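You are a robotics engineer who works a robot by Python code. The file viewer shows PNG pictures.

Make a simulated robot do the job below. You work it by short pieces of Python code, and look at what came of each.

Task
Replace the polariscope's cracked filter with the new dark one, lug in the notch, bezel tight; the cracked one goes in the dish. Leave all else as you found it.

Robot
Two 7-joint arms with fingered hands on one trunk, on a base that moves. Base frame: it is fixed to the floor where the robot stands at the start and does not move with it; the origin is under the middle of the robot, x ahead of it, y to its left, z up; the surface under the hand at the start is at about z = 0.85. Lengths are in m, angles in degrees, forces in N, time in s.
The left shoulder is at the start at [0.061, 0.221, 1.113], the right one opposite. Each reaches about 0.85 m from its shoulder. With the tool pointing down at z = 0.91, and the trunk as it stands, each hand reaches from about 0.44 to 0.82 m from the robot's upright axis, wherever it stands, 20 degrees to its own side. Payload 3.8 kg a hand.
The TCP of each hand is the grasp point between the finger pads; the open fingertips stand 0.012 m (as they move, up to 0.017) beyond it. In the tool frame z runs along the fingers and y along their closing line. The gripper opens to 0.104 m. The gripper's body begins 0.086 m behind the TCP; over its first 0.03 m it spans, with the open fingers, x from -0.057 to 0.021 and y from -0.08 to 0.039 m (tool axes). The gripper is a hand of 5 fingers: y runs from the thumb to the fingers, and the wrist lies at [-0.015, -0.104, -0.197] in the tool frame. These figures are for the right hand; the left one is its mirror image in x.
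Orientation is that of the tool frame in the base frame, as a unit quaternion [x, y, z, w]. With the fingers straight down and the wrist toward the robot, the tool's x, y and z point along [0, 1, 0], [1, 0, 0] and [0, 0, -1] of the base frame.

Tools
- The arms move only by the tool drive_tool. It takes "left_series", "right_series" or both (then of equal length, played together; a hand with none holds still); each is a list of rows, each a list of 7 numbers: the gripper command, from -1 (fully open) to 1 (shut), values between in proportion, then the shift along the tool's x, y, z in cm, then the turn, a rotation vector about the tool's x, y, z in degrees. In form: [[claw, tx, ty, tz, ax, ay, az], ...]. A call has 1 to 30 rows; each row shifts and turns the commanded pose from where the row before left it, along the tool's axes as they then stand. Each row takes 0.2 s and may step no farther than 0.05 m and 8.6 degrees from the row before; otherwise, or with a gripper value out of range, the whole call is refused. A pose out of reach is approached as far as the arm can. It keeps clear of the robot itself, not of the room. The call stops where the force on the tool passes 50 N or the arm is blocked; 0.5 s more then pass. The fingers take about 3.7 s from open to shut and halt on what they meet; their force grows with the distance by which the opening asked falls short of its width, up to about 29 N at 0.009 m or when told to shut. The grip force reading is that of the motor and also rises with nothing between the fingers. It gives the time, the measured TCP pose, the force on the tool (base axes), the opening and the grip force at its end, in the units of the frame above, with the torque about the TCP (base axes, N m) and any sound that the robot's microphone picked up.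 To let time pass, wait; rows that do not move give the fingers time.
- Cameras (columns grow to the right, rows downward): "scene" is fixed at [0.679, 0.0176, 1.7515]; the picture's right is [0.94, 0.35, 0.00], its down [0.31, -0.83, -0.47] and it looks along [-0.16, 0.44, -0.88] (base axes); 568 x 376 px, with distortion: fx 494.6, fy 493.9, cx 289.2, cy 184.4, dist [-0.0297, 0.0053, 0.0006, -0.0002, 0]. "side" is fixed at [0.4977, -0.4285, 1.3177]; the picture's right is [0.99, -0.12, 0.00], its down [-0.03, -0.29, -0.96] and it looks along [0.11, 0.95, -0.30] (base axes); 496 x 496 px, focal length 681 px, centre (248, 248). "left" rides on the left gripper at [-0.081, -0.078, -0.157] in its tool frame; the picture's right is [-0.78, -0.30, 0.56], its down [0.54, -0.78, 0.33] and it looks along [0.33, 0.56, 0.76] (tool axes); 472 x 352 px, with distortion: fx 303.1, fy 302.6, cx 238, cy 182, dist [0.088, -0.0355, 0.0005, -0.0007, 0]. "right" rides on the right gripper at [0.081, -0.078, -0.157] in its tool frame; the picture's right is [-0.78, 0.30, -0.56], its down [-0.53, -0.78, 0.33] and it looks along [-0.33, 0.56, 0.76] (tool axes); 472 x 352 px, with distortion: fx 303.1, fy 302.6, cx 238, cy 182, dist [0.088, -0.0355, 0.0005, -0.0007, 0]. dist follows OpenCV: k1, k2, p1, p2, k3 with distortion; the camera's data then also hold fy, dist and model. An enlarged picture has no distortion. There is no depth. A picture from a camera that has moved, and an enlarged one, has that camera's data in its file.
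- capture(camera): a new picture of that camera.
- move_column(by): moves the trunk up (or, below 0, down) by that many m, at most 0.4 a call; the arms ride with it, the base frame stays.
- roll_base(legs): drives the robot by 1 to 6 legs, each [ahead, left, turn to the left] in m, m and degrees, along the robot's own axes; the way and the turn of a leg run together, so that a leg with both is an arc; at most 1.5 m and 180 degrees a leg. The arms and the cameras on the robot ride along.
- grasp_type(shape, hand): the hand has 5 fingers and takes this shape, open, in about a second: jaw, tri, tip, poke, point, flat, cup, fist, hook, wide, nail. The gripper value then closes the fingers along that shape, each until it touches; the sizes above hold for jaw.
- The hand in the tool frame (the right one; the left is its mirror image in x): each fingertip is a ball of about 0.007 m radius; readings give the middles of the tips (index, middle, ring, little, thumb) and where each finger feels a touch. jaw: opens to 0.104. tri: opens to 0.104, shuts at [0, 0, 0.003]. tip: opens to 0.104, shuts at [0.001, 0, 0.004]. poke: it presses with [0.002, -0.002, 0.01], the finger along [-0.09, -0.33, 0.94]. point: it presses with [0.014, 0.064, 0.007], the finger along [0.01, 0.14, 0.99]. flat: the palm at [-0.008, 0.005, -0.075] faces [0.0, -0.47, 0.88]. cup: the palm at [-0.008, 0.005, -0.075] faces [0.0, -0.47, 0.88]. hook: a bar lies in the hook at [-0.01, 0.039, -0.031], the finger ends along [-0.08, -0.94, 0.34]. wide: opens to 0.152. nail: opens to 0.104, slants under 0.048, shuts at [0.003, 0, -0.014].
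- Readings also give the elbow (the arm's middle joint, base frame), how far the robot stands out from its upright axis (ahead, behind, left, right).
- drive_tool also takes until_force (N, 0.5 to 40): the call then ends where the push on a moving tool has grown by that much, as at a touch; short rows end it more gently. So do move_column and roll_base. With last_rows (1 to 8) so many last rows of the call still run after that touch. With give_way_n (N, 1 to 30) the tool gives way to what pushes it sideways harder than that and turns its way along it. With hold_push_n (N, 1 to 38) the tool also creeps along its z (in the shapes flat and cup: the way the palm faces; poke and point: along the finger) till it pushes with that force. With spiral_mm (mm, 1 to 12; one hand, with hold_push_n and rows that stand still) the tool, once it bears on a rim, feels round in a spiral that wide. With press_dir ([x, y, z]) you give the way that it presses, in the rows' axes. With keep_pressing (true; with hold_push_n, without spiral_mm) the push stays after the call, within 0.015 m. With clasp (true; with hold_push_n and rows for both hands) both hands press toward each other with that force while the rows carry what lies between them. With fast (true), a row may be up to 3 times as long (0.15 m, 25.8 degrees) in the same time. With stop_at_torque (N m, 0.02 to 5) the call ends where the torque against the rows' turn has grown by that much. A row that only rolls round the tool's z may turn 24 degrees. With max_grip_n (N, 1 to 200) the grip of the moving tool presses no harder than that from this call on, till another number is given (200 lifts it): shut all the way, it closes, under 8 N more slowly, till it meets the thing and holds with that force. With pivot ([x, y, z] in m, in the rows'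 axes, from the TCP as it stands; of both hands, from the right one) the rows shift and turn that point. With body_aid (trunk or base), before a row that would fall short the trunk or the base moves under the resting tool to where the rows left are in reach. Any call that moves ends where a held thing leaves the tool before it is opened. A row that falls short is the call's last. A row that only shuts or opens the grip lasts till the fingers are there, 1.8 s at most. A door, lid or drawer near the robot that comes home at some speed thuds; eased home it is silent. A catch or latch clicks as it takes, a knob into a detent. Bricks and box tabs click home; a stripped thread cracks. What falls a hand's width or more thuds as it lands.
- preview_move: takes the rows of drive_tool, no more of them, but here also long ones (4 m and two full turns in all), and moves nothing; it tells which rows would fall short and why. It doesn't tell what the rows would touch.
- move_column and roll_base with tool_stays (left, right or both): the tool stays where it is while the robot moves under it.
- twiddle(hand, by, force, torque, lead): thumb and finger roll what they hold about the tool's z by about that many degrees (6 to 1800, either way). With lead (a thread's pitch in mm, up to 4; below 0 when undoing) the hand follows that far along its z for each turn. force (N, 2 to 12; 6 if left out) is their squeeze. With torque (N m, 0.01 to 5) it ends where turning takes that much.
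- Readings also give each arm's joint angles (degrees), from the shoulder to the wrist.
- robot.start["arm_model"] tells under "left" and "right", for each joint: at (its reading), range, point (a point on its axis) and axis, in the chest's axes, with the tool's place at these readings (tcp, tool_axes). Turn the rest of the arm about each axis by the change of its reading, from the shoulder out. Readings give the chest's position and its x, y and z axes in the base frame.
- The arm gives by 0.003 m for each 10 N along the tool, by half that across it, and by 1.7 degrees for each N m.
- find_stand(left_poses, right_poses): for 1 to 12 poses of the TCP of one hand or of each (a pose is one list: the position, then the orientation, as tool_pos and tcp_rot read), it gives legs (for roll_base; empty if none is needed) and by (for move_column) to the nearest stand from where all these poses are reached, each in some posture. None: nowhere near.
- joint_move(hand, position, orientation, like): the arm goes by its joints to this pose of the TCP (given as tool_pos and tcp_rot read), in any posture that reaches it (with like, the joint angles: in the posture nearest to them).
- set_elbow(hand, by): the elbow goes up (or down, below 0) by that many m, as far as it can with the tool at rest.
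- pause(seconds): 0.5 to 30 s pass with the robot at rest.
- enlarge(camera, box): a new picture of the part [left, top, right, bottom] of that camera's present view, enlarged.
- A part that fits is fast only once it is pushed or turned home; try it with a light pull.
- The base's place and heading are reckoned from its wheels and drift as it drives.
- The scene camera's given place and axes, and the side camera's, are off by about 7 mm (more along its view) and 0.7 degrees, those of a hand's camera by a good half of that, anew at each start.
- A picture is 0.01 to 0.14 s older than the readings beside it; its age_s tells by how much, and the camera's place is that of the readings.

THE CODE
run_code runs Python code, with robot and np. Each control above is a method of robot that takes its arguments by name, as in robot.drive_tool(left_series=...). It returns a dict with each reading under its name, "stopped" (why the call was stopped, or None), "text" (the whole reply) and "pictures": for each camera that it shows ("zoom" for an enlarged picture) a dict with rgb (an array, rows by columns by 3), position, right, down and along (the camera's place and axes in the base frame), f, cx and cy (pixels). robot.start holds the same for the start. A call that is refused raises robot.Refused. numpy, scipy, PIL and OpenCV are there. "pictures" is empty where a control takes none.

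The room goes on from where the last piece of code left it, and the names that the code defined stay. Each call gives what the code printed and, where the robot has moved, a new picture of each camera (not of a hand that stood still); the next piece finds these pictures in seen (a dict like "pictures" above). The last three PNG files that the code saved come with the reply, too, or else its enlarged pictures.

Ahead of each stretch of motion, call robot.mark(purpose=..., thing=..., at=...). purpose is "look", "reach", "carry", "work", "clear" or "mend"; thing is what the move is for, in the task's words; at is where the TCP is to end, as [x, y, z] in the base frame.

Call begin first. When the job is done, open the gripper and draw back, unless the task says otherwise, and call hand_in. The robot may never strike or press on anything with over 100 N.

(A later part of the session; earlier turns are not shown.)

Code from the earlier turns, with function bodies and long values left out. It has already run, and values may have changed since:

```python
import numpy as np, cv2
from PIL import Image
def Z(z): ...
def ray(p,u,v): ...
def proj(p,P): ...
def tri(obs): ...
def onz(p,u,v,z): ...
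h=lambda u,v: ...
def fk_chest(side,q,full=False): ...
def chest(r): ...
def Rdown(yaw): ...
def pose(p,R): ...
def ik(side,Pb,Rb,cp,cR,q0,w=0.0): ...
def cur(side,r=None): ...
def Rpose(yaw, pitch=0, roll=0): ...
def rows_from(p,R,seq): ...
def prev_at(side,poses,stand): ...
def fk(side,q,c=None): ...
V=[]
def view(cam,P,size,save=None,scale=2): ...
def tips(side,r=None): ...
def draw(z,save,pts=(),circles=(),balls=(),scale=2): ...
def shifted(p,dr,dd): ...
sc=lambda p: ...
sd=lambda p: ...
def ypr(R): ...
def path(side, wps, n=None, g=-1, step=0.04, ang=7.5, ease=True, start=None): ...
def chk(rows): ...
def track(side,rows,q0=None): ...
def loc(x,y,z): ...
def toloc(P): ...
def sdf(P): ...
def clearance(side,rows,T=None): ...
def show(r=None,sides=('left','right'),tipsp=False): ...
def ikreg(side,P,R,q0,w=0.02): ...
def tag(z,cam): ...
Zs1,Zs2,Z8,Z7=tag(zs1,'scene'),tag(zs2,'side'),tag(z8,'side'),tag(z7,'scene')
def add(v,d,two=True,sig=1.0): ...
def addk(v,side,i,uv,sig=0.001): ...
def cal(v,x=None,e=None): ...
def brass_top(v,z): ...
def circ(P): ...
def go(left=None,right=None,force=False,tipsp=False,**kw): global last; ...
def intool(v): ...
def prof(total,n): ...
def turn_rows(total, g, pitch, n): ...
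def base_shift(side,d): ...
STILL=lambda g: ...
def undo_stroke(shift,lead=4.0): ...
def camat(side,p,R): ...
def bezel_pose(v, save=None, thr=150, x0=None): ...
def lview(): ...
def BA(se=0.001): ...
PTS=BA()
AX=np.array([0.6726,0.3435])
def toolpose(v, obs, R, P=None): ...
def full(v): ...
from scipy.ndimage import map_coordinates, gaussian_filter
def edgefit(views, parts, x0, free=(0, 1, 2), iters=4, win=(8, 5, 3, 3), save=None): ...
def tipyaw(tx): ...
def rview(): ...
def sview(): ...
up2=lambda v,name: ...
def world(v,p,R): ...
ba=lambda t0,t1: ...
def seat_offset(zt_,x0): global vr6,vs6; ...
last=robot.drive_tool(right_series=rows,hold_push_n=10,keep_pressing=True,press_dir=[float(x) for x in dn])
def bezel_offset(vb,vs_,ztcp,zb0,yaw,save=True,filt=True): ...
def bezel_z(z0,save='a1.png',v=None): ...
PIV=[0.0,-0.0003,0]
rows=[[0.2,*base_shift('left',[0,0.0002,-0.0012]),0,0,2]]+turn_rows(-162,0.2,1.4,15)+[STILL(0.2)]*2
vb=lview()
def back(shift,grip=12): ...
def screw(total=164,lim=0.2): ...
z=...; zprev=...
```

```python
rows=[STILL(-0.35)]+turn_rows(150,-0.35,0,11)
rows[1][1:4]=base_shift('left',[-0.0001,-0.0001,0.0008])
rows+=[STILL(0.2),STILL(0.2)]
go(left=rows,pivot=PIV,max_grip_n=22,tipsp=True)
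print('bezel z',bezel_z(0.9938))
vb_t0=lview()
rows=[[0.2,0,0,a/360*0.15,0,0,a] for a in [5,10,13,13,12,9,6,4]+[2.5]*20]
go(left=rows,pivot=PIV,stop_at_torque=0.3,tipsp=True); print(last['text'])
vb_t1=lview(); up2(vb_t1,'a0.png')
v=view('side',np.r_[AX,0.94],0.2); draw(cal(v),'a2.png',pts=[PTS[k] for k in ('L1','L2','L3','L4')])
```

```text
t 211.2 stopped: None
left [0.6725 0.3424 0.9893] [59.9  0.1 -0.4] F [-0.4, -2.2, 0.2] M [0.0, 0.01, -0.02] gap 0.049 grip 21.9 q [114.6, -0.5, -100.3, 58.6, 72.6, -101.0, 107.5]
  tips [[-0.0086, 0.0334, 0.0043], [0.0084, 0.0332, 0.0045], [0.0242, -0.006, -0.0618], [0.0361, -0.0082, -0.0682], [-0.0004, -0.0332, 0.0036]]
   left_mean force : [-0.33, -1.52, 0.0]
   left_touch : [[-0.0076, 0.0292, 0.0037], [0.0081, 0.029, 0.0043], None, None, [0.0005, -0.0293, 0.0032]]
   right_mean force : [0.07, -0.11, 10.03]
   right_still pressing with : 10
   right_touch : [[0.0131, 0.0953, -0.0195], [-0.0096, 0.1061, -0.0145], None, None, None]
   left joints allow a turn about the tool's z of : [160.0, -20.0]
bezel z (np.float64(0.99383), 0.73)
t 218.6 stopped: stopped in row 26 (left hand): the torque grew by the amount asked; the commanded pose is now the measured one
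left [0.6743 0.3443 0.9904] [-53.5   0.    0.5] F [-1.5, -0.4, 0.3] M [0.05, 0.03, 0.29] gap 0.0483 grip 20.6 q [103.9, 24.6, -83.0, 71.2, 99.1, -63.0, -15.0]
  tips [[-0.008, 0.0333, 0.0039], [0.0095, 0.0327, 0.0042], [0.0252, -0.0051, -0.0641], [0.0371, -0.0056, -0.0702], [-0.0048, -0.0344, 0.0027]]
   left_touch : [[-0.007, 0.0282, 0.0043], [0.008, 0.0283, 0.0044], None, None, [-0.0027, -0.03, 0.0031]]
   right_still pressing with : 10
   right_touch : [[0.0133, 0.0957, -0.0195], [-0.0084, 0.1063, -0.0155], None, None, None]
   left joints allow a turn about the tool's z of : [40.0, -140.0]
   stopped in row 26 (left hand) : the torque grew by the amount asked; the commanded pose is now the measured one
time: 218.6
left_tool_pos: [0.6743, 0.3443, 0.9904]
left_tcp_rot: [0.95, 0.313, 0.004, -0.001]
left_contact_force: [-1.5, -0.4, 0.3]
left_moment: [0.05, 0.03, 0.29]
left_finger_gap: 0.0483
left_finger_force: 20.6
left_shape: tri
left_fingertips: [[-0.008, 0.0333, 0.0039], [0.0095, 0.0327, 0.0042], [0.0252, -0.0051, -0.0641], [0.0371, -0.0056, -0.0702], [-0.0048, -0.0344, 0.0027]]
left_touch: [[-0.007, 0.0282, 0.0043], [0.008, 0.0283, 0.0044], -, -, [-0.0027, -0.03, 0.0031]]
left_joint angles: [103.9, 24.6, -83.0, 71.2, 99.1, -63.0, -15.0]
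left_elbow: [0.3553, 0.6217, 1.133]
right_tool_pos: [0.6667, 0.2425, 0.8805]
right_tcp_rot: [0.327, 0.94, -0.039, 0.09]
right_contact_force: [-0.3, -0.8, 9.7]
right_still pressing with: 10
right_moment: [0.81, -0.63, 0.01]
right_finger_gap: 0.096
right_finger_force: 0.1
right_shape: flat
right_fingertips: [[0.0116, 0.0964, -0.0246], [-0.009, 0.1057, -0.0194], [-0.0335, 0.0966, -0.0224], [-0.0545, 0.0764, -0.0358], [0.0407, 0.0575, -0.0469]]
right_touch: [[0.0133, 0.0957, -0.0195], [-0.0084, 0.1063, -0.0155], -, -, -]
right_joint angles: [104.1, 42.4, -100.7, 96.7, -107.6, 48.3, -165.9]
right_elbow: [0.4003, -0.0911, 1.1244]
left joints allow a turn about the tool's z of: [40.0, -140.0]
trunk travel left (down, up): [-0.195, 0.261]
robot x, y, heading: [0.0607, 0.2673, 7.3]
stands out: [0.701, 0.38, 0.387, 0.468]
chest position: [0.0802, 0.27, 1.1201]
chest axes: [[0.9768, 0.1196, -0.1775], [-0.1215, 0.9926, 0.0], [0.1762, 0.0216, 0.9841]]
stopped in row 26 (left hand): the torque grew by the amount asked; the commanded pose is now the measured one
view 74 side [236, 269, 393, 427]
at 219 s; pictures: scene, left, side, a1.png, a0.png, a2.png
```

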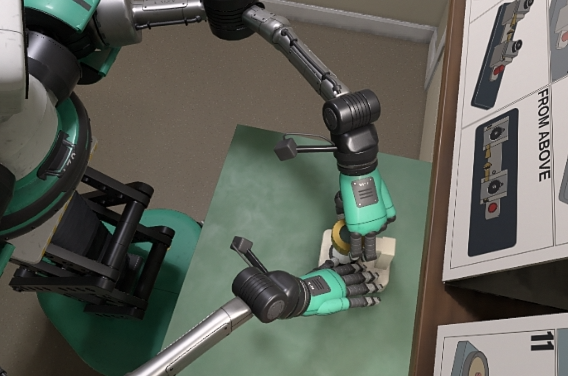

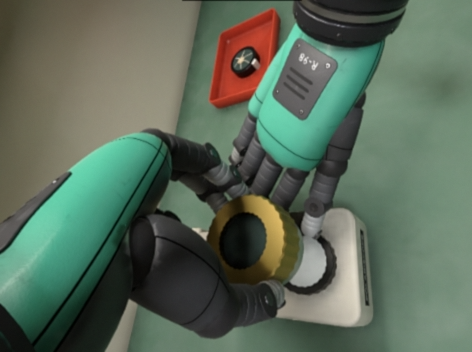

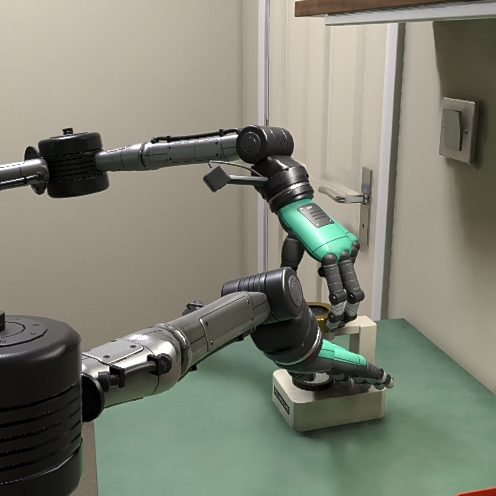

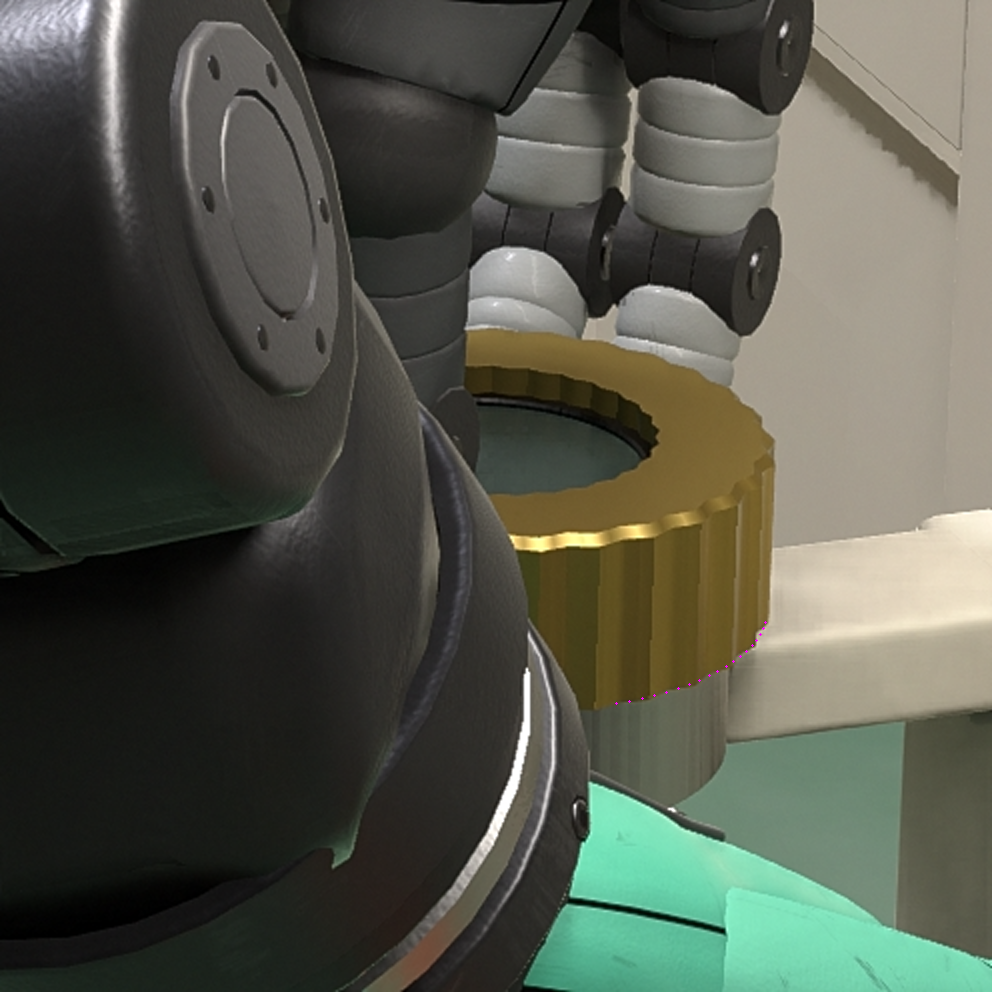

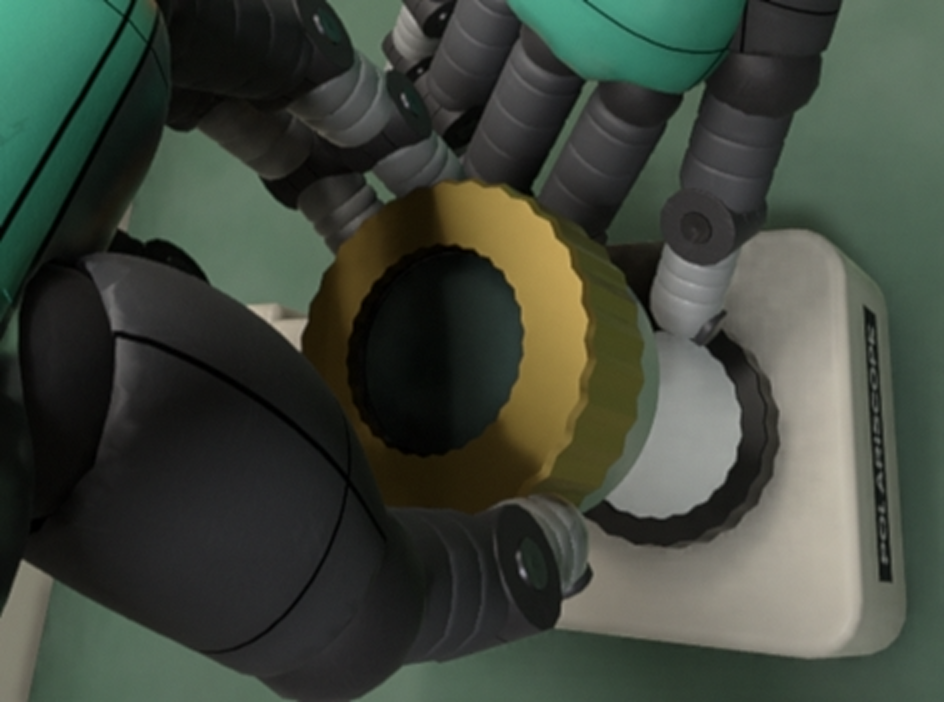

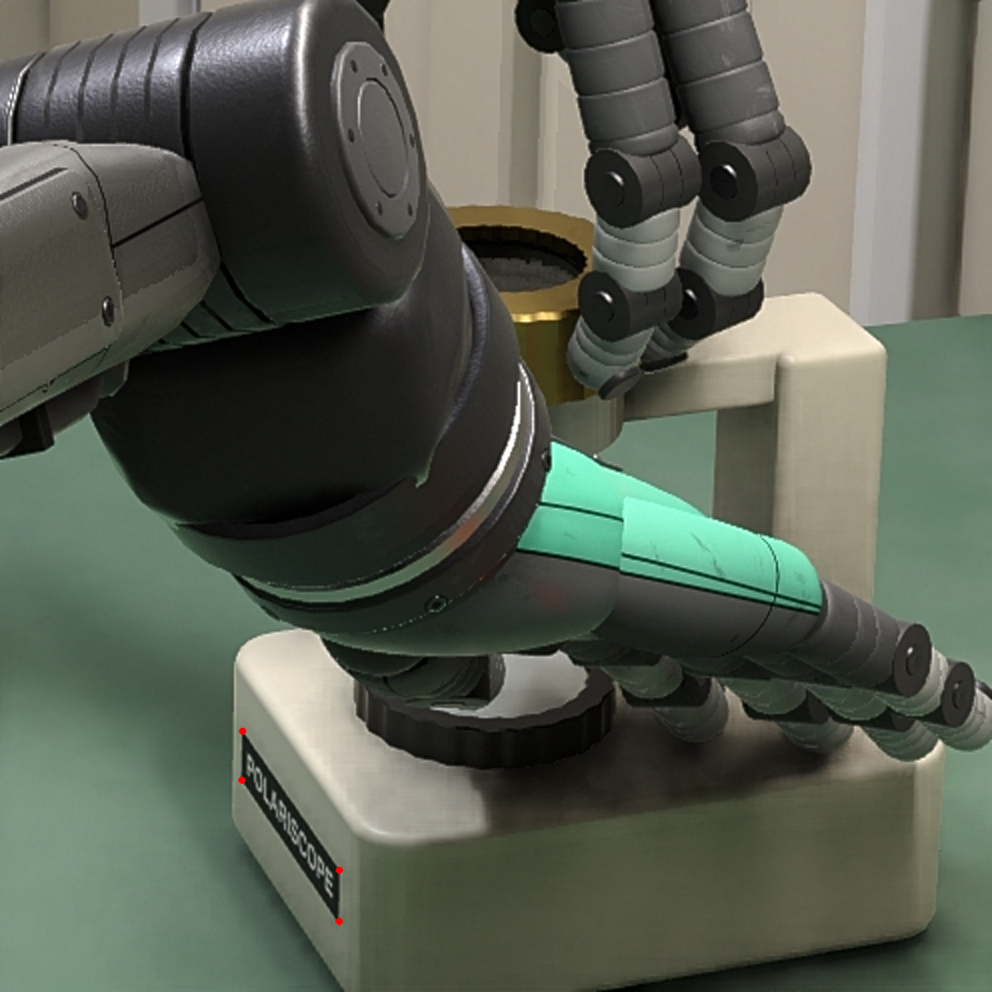

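```python
def knurl(v,c,r,a0,a1,N=None,win=0.0012):
    im=np.sqrt(gaussian_filter(v['rgb'].astype(float),(0.5,0.5,0))); a=np.radians(np.arange(a0,a1,0.5)); s=np.linspace(-win,win,49)
    P=np.array(c)[None,None]+(r+s)[None,:,None]*np.stack([np.cos(a),np.sin(a),0*a],-1)[:,None]
    G=proj(v,P.reshape(-1,3)).reshape(len(a),len(s),2)
    I=np.stack([map_coordinates(im[...,k],[G[...,1],G[...,0]],order=3,mode='nearest') for k in range(3)],-1)
    g=np.linalg.norm(np.gradient(I,axis=1),axis=2)**3; rr=(g*s).sum(1)/g.sum(1)
    out=[]
    for n in ([N] if N else range(18,36)):
        A=np.c_[np.cos(n*a),np.sin(n*a),np.cos(a),np.sin(a),1+0*a]; k=np.linalg.lstsq(A,rr,rcond=None)[0]
        out.append((round(np.hypot(k[0],k[1])*1000,3),n,round(np.degrees(np.arctan2(k[1],k[0]))/n%(360/n),2)))
    return max(out)
print('start scene',knurl(cal(Z7),[0.6725,0.3435,0.994],0.029,0,180))
def phase_left(v,N=None):
    q=intool(v); x,e=edgefit([q],[[(0.018,0,130,300),(0.0292,0,25,50)]],[0.0015,0,-0.0035,0,0],free=(0,1)); return knurl(q,x[:3],0.018,140,295,N)
for nm,v,yaw in (('grip0',V[21],-84.7),('+30',V[23],-54.7),('+180',V[25],95.4),('t0',vb_t0,59.9),('t1',vb_t1,-53.5)):
    amp,N,ph=phase_left(v); print(nm,amp,N,ph,'world',round((yaw+90-ph)%(360/N),2))
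```

```text
start scene (np.float64(0.337), 30, np.float64(3.8))
grip0 0.111 31 8.26 world 8.65
+30 0.15 31 5.84 world 6.23
+180 0.178 31 7.83 world 3.38
t0 0.183 30 1.48 world 4.42
t1 0.184 30 7.59 world 4.91
at 219 s; pictures: none, as the robot has not moved
```

```python
def phase_left(v,N=30):
    q=intool(v); x,e=edgefit([q],[[(0.018,0,130,300),(0.0292,0,25,50)]],[0.0015,0,-0.0035,0,0],free=(0,1)); return knurl(q,x[:3],0.018,140,295,N),knurl(q,x[:3]+[0,0,0.018],0.0297,190,250,N,win=0.0015)
for nm,v,yaw in (('before',V[16],-84.7),('grip0',V[21],-84.7),('+30',V[23],-54.7),('+180',V[25],95.4),('t0',vb_t0,59.9),('t1',vb_t1,-53.5)):
    o=phase_left(v); print(nm,[(float(a),float(p),'world',round(float((yaw+90-p)%12),2)) for a,N,p in o])
print('start scene inner',knurl(cal(Z7),[0.6725,0.3435,0.994],0.018,190,330,30))
print('start side',knurl(cal(Z8),[0.6722,0.3437,0.9755],0.0297,230,330,30))
```

```text
before [(0.105, 1.02, 'world', 4.28), (0.319, 1.06, 'world', 4.24)]
grip0 [(0.108, 0.8, 'world', 4.5), (0.32, 1.08, 'world', 4.22)]
+30 [(0.128, 10.86, 'world', 0.44), (0.313, 10.7, 'world', 0.6)]
+180 [(0.14, 0.55, 'world', 4.85), (0.306, 1.33, 'world', 4.07)]
t0 [(0.183, 1.48, 'world', 4.42), (0.242, 2.33, 'world', 3.57)]
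t1 [(0.184, 7.59, 'world', 4.91), (0.308, 7.67, 'world', 4.83)]
start scene inner (np.float64(0.192), 30, np.float64(3.75))
start side (np.float64(0.332), 30, np.float64(3.59))
at 219 s; pictures: none, as the robot has not moved
```

```python
rows=[[0.2,0,0,0,0,0,1.2]]*12
go(left=rows,pivot=PIV,stop_at_torque=0.18,tipsp=True); print(last['right_contact_force'],last['right_moment'])
print([l for l in last['text'].split('\n') if 'sound' in l or 'heard' in l])
vb_t2=lview(); up2(vb_t2,'a0.png'); yaw=ypr(cur('left')[1])[0]
print([(float(a),float(p),'world',round(float((yaw+90-p)%12),2)) for a,N,p in phase_left(vb_t2)])
v=view('side',np.r_[AX,0.94],0.2); draw(cal(v),'a2.png',pts=[PTS[k] for k in ('L1','L2','L3','L4')])
```

```text
t 219.5 stopped: stopped in row 3 (left hand): the torque grew by the amount asked; the commanded pose is now the measured one
left [0.674  0.3445 0.9906] [-53.5   0.    0.5] F [-3.2, -1.9, 0.0] M [-0.01, 0.03, 0.5] gap 0.0481 grip 22.0 q [103.7, 24.6, -82.8, 71.3, 98.9, -63.2, -15.1]
  tips [[-0.008, 0.0333, 0.0039], [0.0091, 0.0332, 0.0053], [0.0252, -0.0051, -0.0641], [0.0371, -0.0056, -0.0702], [-0.0025, -0.0337, 0.0031]]
   left_touch : [[-0.0075, 0.0291, 0.0039], [0.008, 0.0287, 0.0036], None, None, [-0.002, -0.0304, 0.0028]]
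   right_still pressing with : 10
   right_touch : [[0.0135, 0.0961, -0.0206], [-0.0105, 0.1057, -0.0148], None, None, None]
   left joints allow a turn about the tool's z of : [40.0, -140.0]
   stopped in row 3 (left hand) : the torque grew by the amount asked; the commanded pose is now the measured one
[0.0, -0.1, 9.2] [0.8, -0.66, 0.02]
[]
[(0.19, 7.35, 'world', 5.12), (0.3, 7.44, 'world', 5.03)]
view 75 side [236, 269, 393, 427]
at 220 s; pictures: scene, right, side, a0.png, a2.png
```

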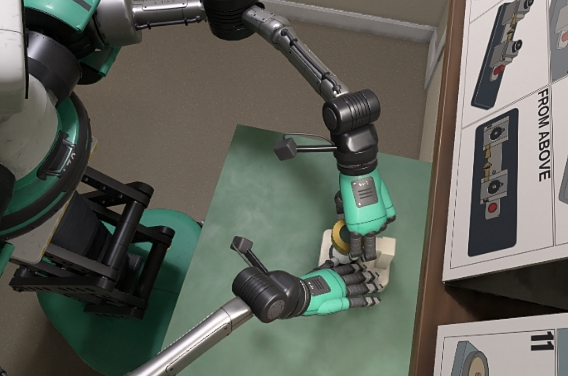

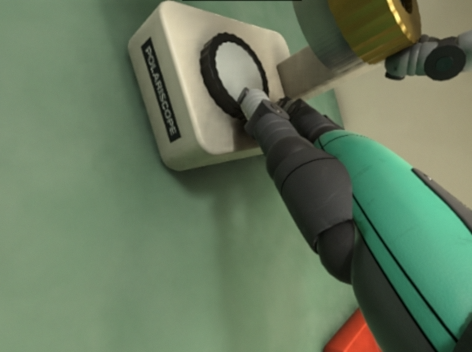

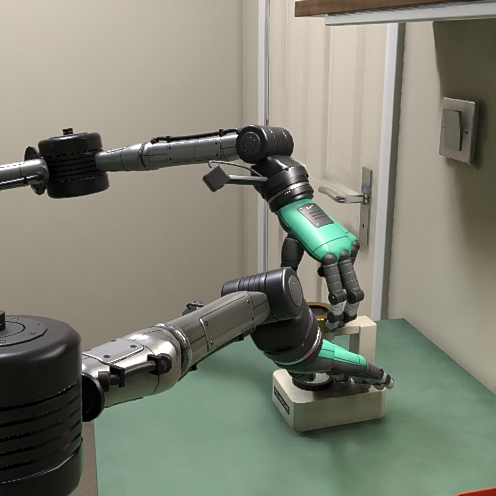

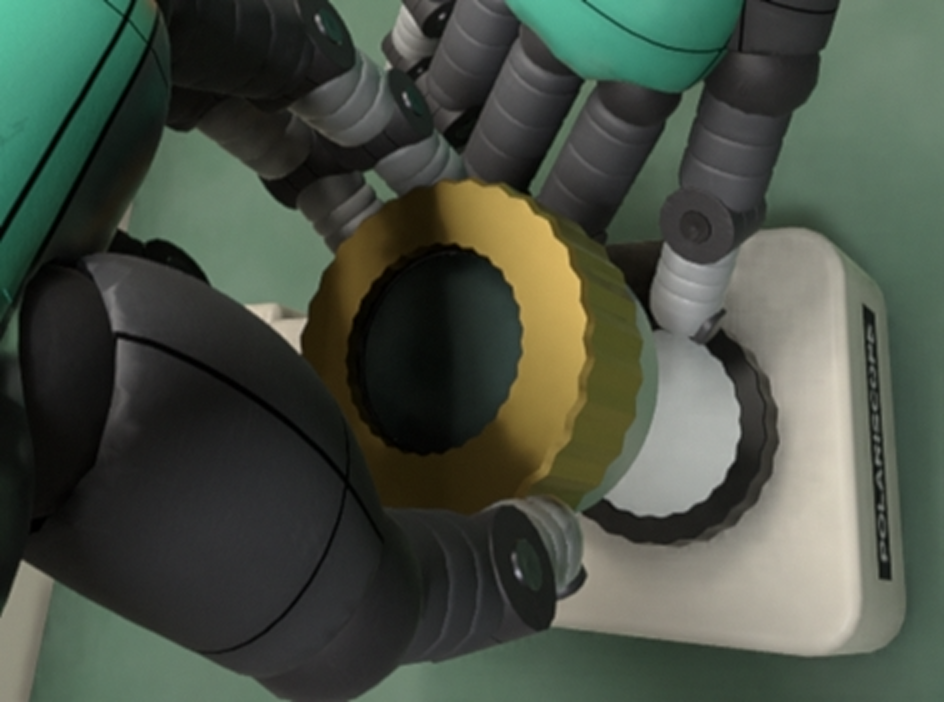

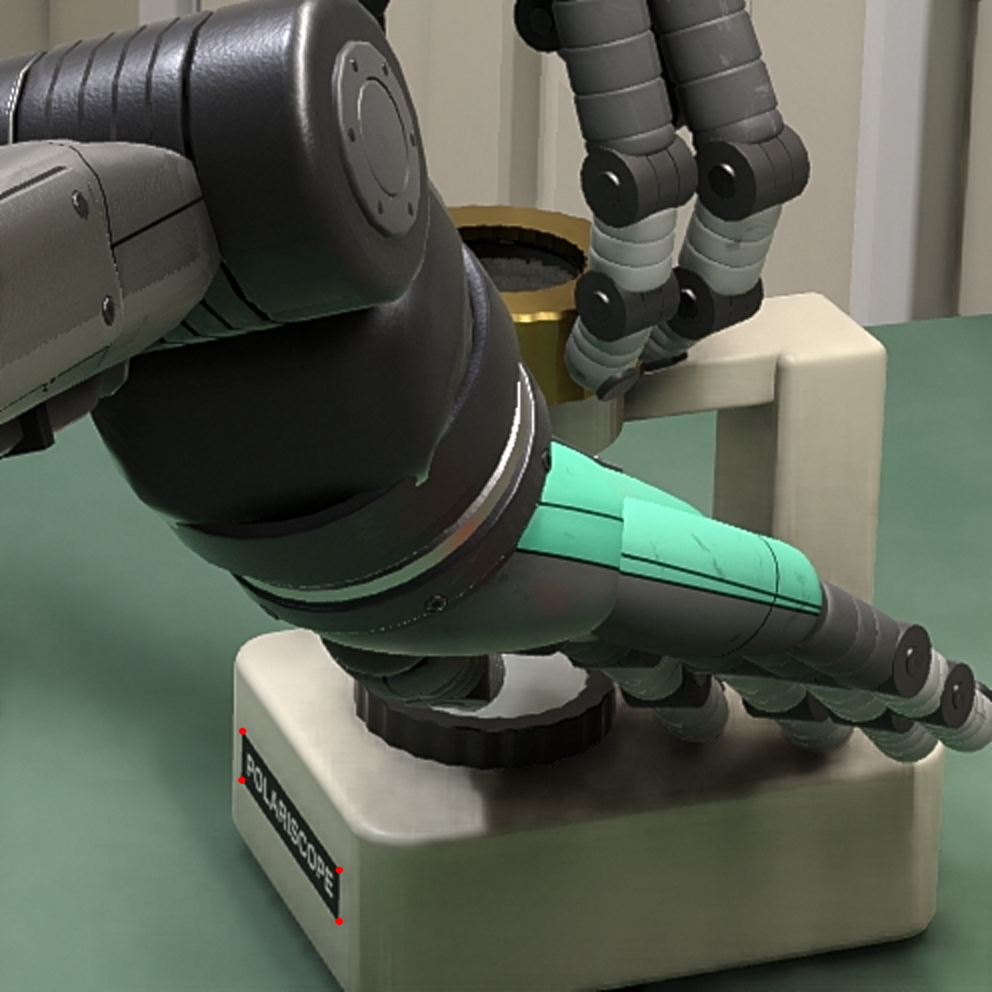

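```python
robot.mark(purpose='clear',thing="bezel and polariscope",at=[0.57,0.48,1.07])
go(left=[STILL(-0.4)])
pl=cur('left')[0]; pr=cur('right')[0]; n=14
rl=path('left',[(pl+[-0.002,0.002,0.032],(-52,0,0)),([0.57,0.48,1.07],(-35,0,0))],n=n,g=list(np.linspace(-0.5,-1,n)),step=0.012)
rr=path('right',[(pr+[0,-0.008,0.018],(50,-1,-10)),(pr+[-0.002,-0.042,0.045],(45,0,-7)),([0.62,0.12,1.02],(20,0,0))],n=n,step=0.012)
print(chk(rl),chk(rr)); print(clearance('left',rl)[0]); cr=clearance('right',rr); print(cr)
if cr[0].min()>6 and cr[2].min()>6:
    go(left=rl,right=rr)
    vf=sview(); print('bezel z',bezel_z(0.9936,'a0.png',vf),'start',bezel_z(0.994,None,Z8))
    vcf=tag(robot.enlarge(camera='scene',box=[320,210,380,270]),'scene')
    Image.fromarray(np.hstack([Z7['rgb'],vcf['rgb']])).save('a1.png')
    print('phase',knurl(cal(vcf),[0.6725,0.3435,0.994],0.029,0,180,30))
    v=view('right',[0.829,0.077,0.865],0.18,'a2.png')
```

```text
t 221.0 stopped: None
left [0.6745 0.3448 0.9908] [-54.4  -0.    0.4] F [0.2, -0.5, 0.0] M [0.01, 0.0, 0.01] gap 0.0758 grip 0.0 q [103.6, 24.4, -82.5, 70.8, 99.5, -63.5, -16.4]
   left_mean force : [-0.64, -0.28, -0.45]
   right_mean force : [0.05, 0.11, 10.16]
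   right_still pressing with : 10
   right_touch : [[0.0131, 0.0959, -0.0188], [-0.0097, 0.1063, -0.0154], None, None, None]
   left joints allow a turn about the tool's z of : [40.0, -140.0]
(14, np.float64(2.14), np.float64(1.74)) (14, np.float64(1.68), np.float64(3.23))
[  6.  13.  21.  27.  34.  41.  47.  52.  57.  63.  74.  87. 101. 113.]
[[ 15.  11.   8.  19.  33.  45.  58.  71.  85. 100. 114. 127. 138. 147.]
 [ 12.  19.  31.  46.  62.  79.  97. 114. 132. 148. 164. 179. 191. 201.]
 [ 13.  18.  26.  39.  53.  67.  82.  97. 114. 130. 146. 160. 173. 183.]
 [ 26.  21.  24.  36.  50.  63.  78.  93. 109. 125. 139. 153. 164. 173.]
 [  8.  17.  28.  39.  55.  72.  90. 108. 126. 143. 160. 174. 187. 197.]]
t 224.3 stopped: None
left [0.57   0.4794 1.0693] [-35.2   0.3  -0. ] F [0.1, 0.9, -0.4] M [0.0, 0.01, -0.01] gap 0.098 grip 0.2 q [112.7, 56.2, -80.1, 103.1, 97.2, -71.0, 7.2]
right [0.6218 0.1224 1.0173] [19.9 -2.3 -1.2] F [-1.2, -0.3, -0.5] M [0.02, -0.05, 0.0] gap 0.0 grip 0.1 q [117.4, 62.9, -92.4, 110.6, -99.4, 71.7, -142.9]
   left joints allow a turn about the tool's z of : [100.0, -170.0]
   right joints allow a turn about the tool's z of : [150.0, -20.0]
bezel z (np.float64(0.99355), 0.74) start (np.float64(0.99353), 0.74)
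phase (np.float64(0.336), 30, np.float64(4.34))
view 76 right [216, 118, 339, 241]
at 226 s; pictures: scene, right, left, side, a0.png, a1.png, a2.png
```

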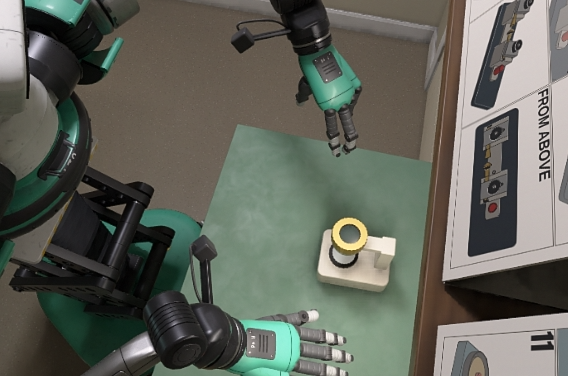

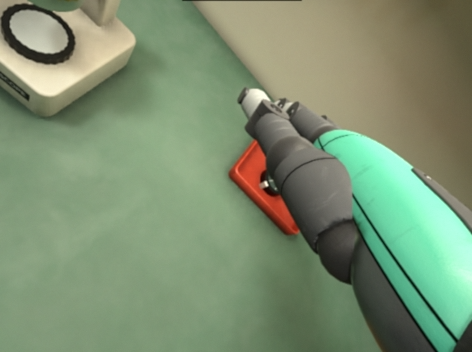

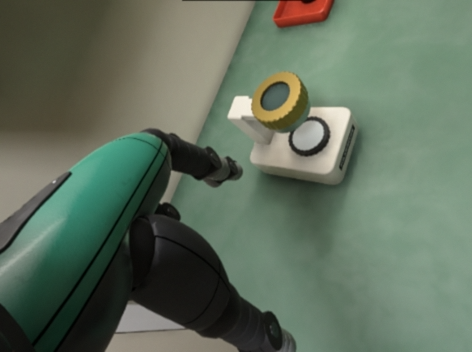

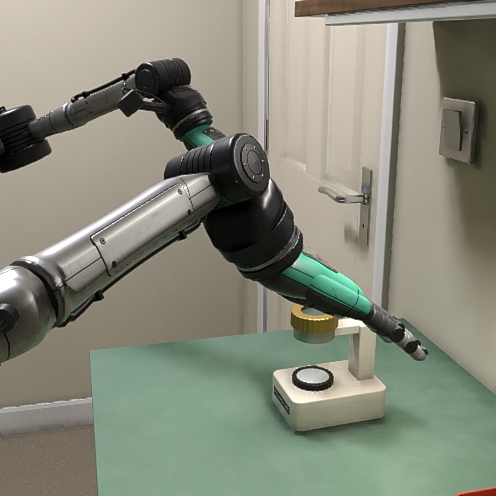

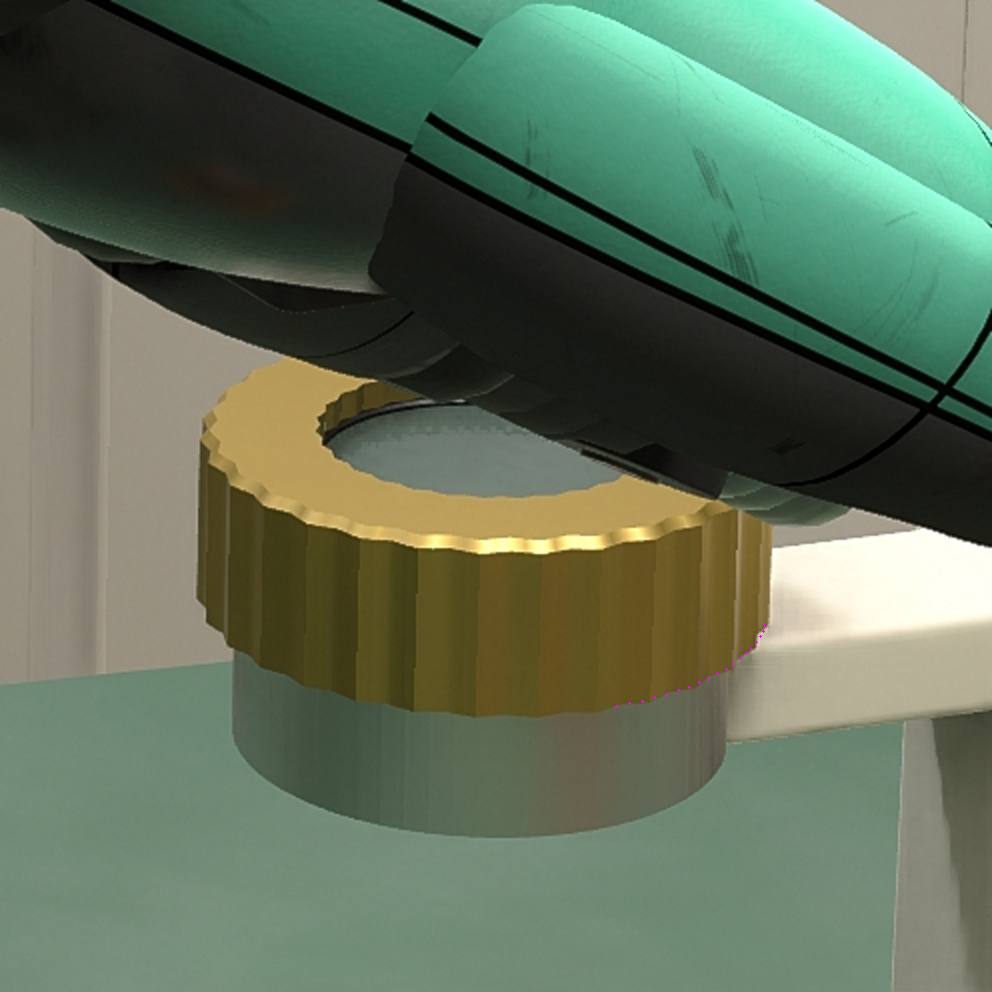

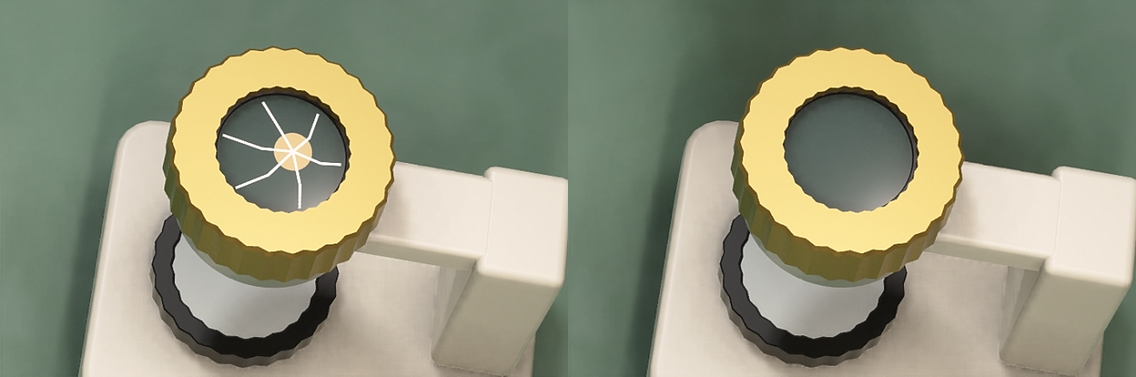

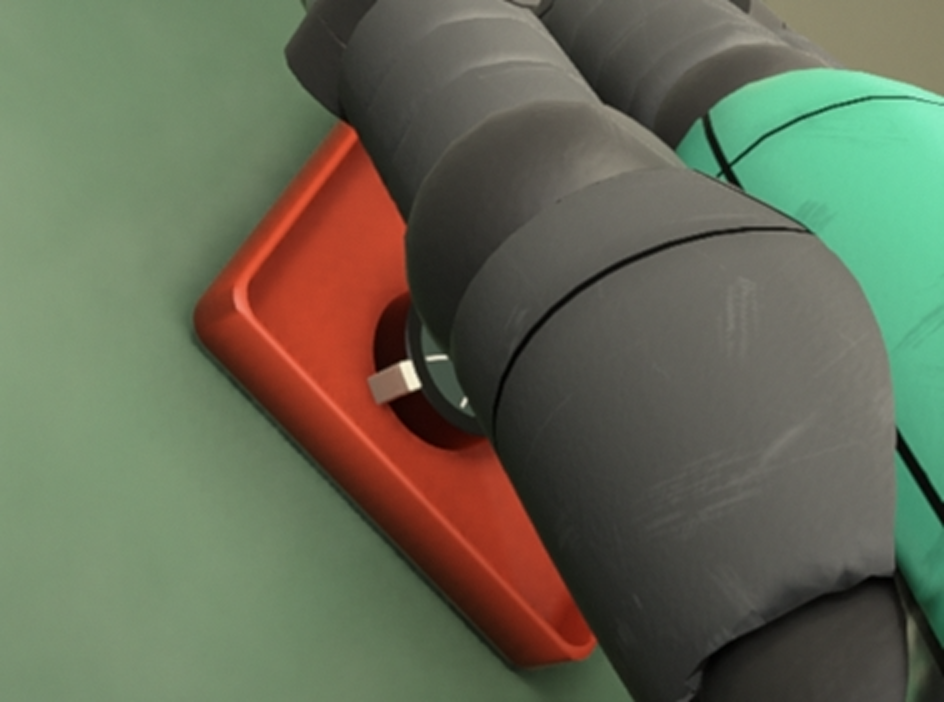

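```python
robot.mark(purpose='clear',thing="right hand, left open",at=[float(x) for x in cur('right')[0]])
last=robot.grasp_type(shape='jaw',hand='right'); show()
v=view('left',np.r_[AX,0.95],0.17,'a0.png')
```

```text
t 227.2 stopped: None
left [0.5705 0.4789 1.0691] [-35.3   0.1  -0.1] F [0.5, 0.7, -0.1] M [0.04, 0.01, 0.0] gap 0.098 grip 0.1 q [112.7, 56.0, -80.2, 102.9, 97.3, -71.1, 7.2]
right [0.6215 0.1211 1.0166] [19.8 -2.4 -1.2] F [0.4, 0.2, 0.7] M [0.0, -0.03, -0.03] gap 0.097 grip 0.1 q [117.4, 62.9, -92.4, 110.6, -99.3, 71.7, -143.0]
view 77 left [217, 42, 363, 188]
at 228 s; pictures: scene, right, side, a0.png
```

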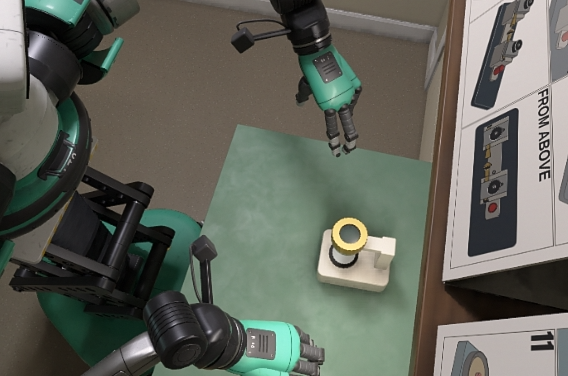

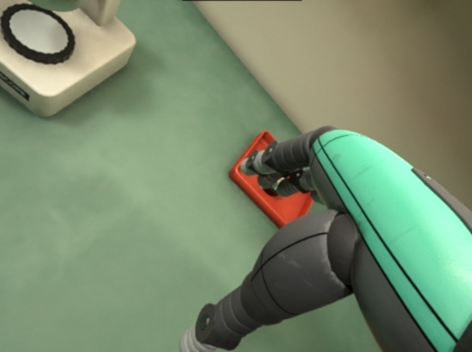

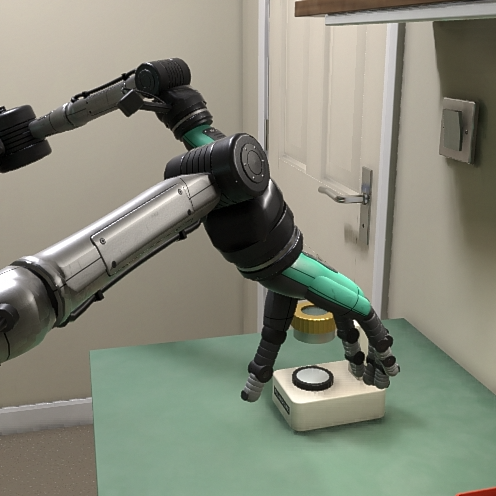

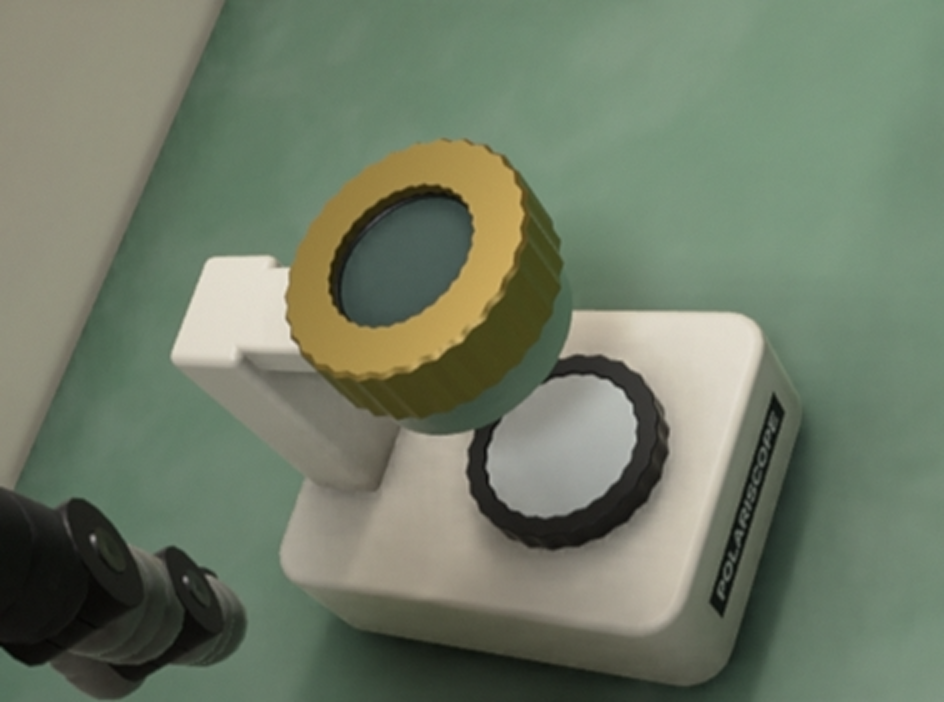

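Request:
hand_in()

```text
Handed in.
```

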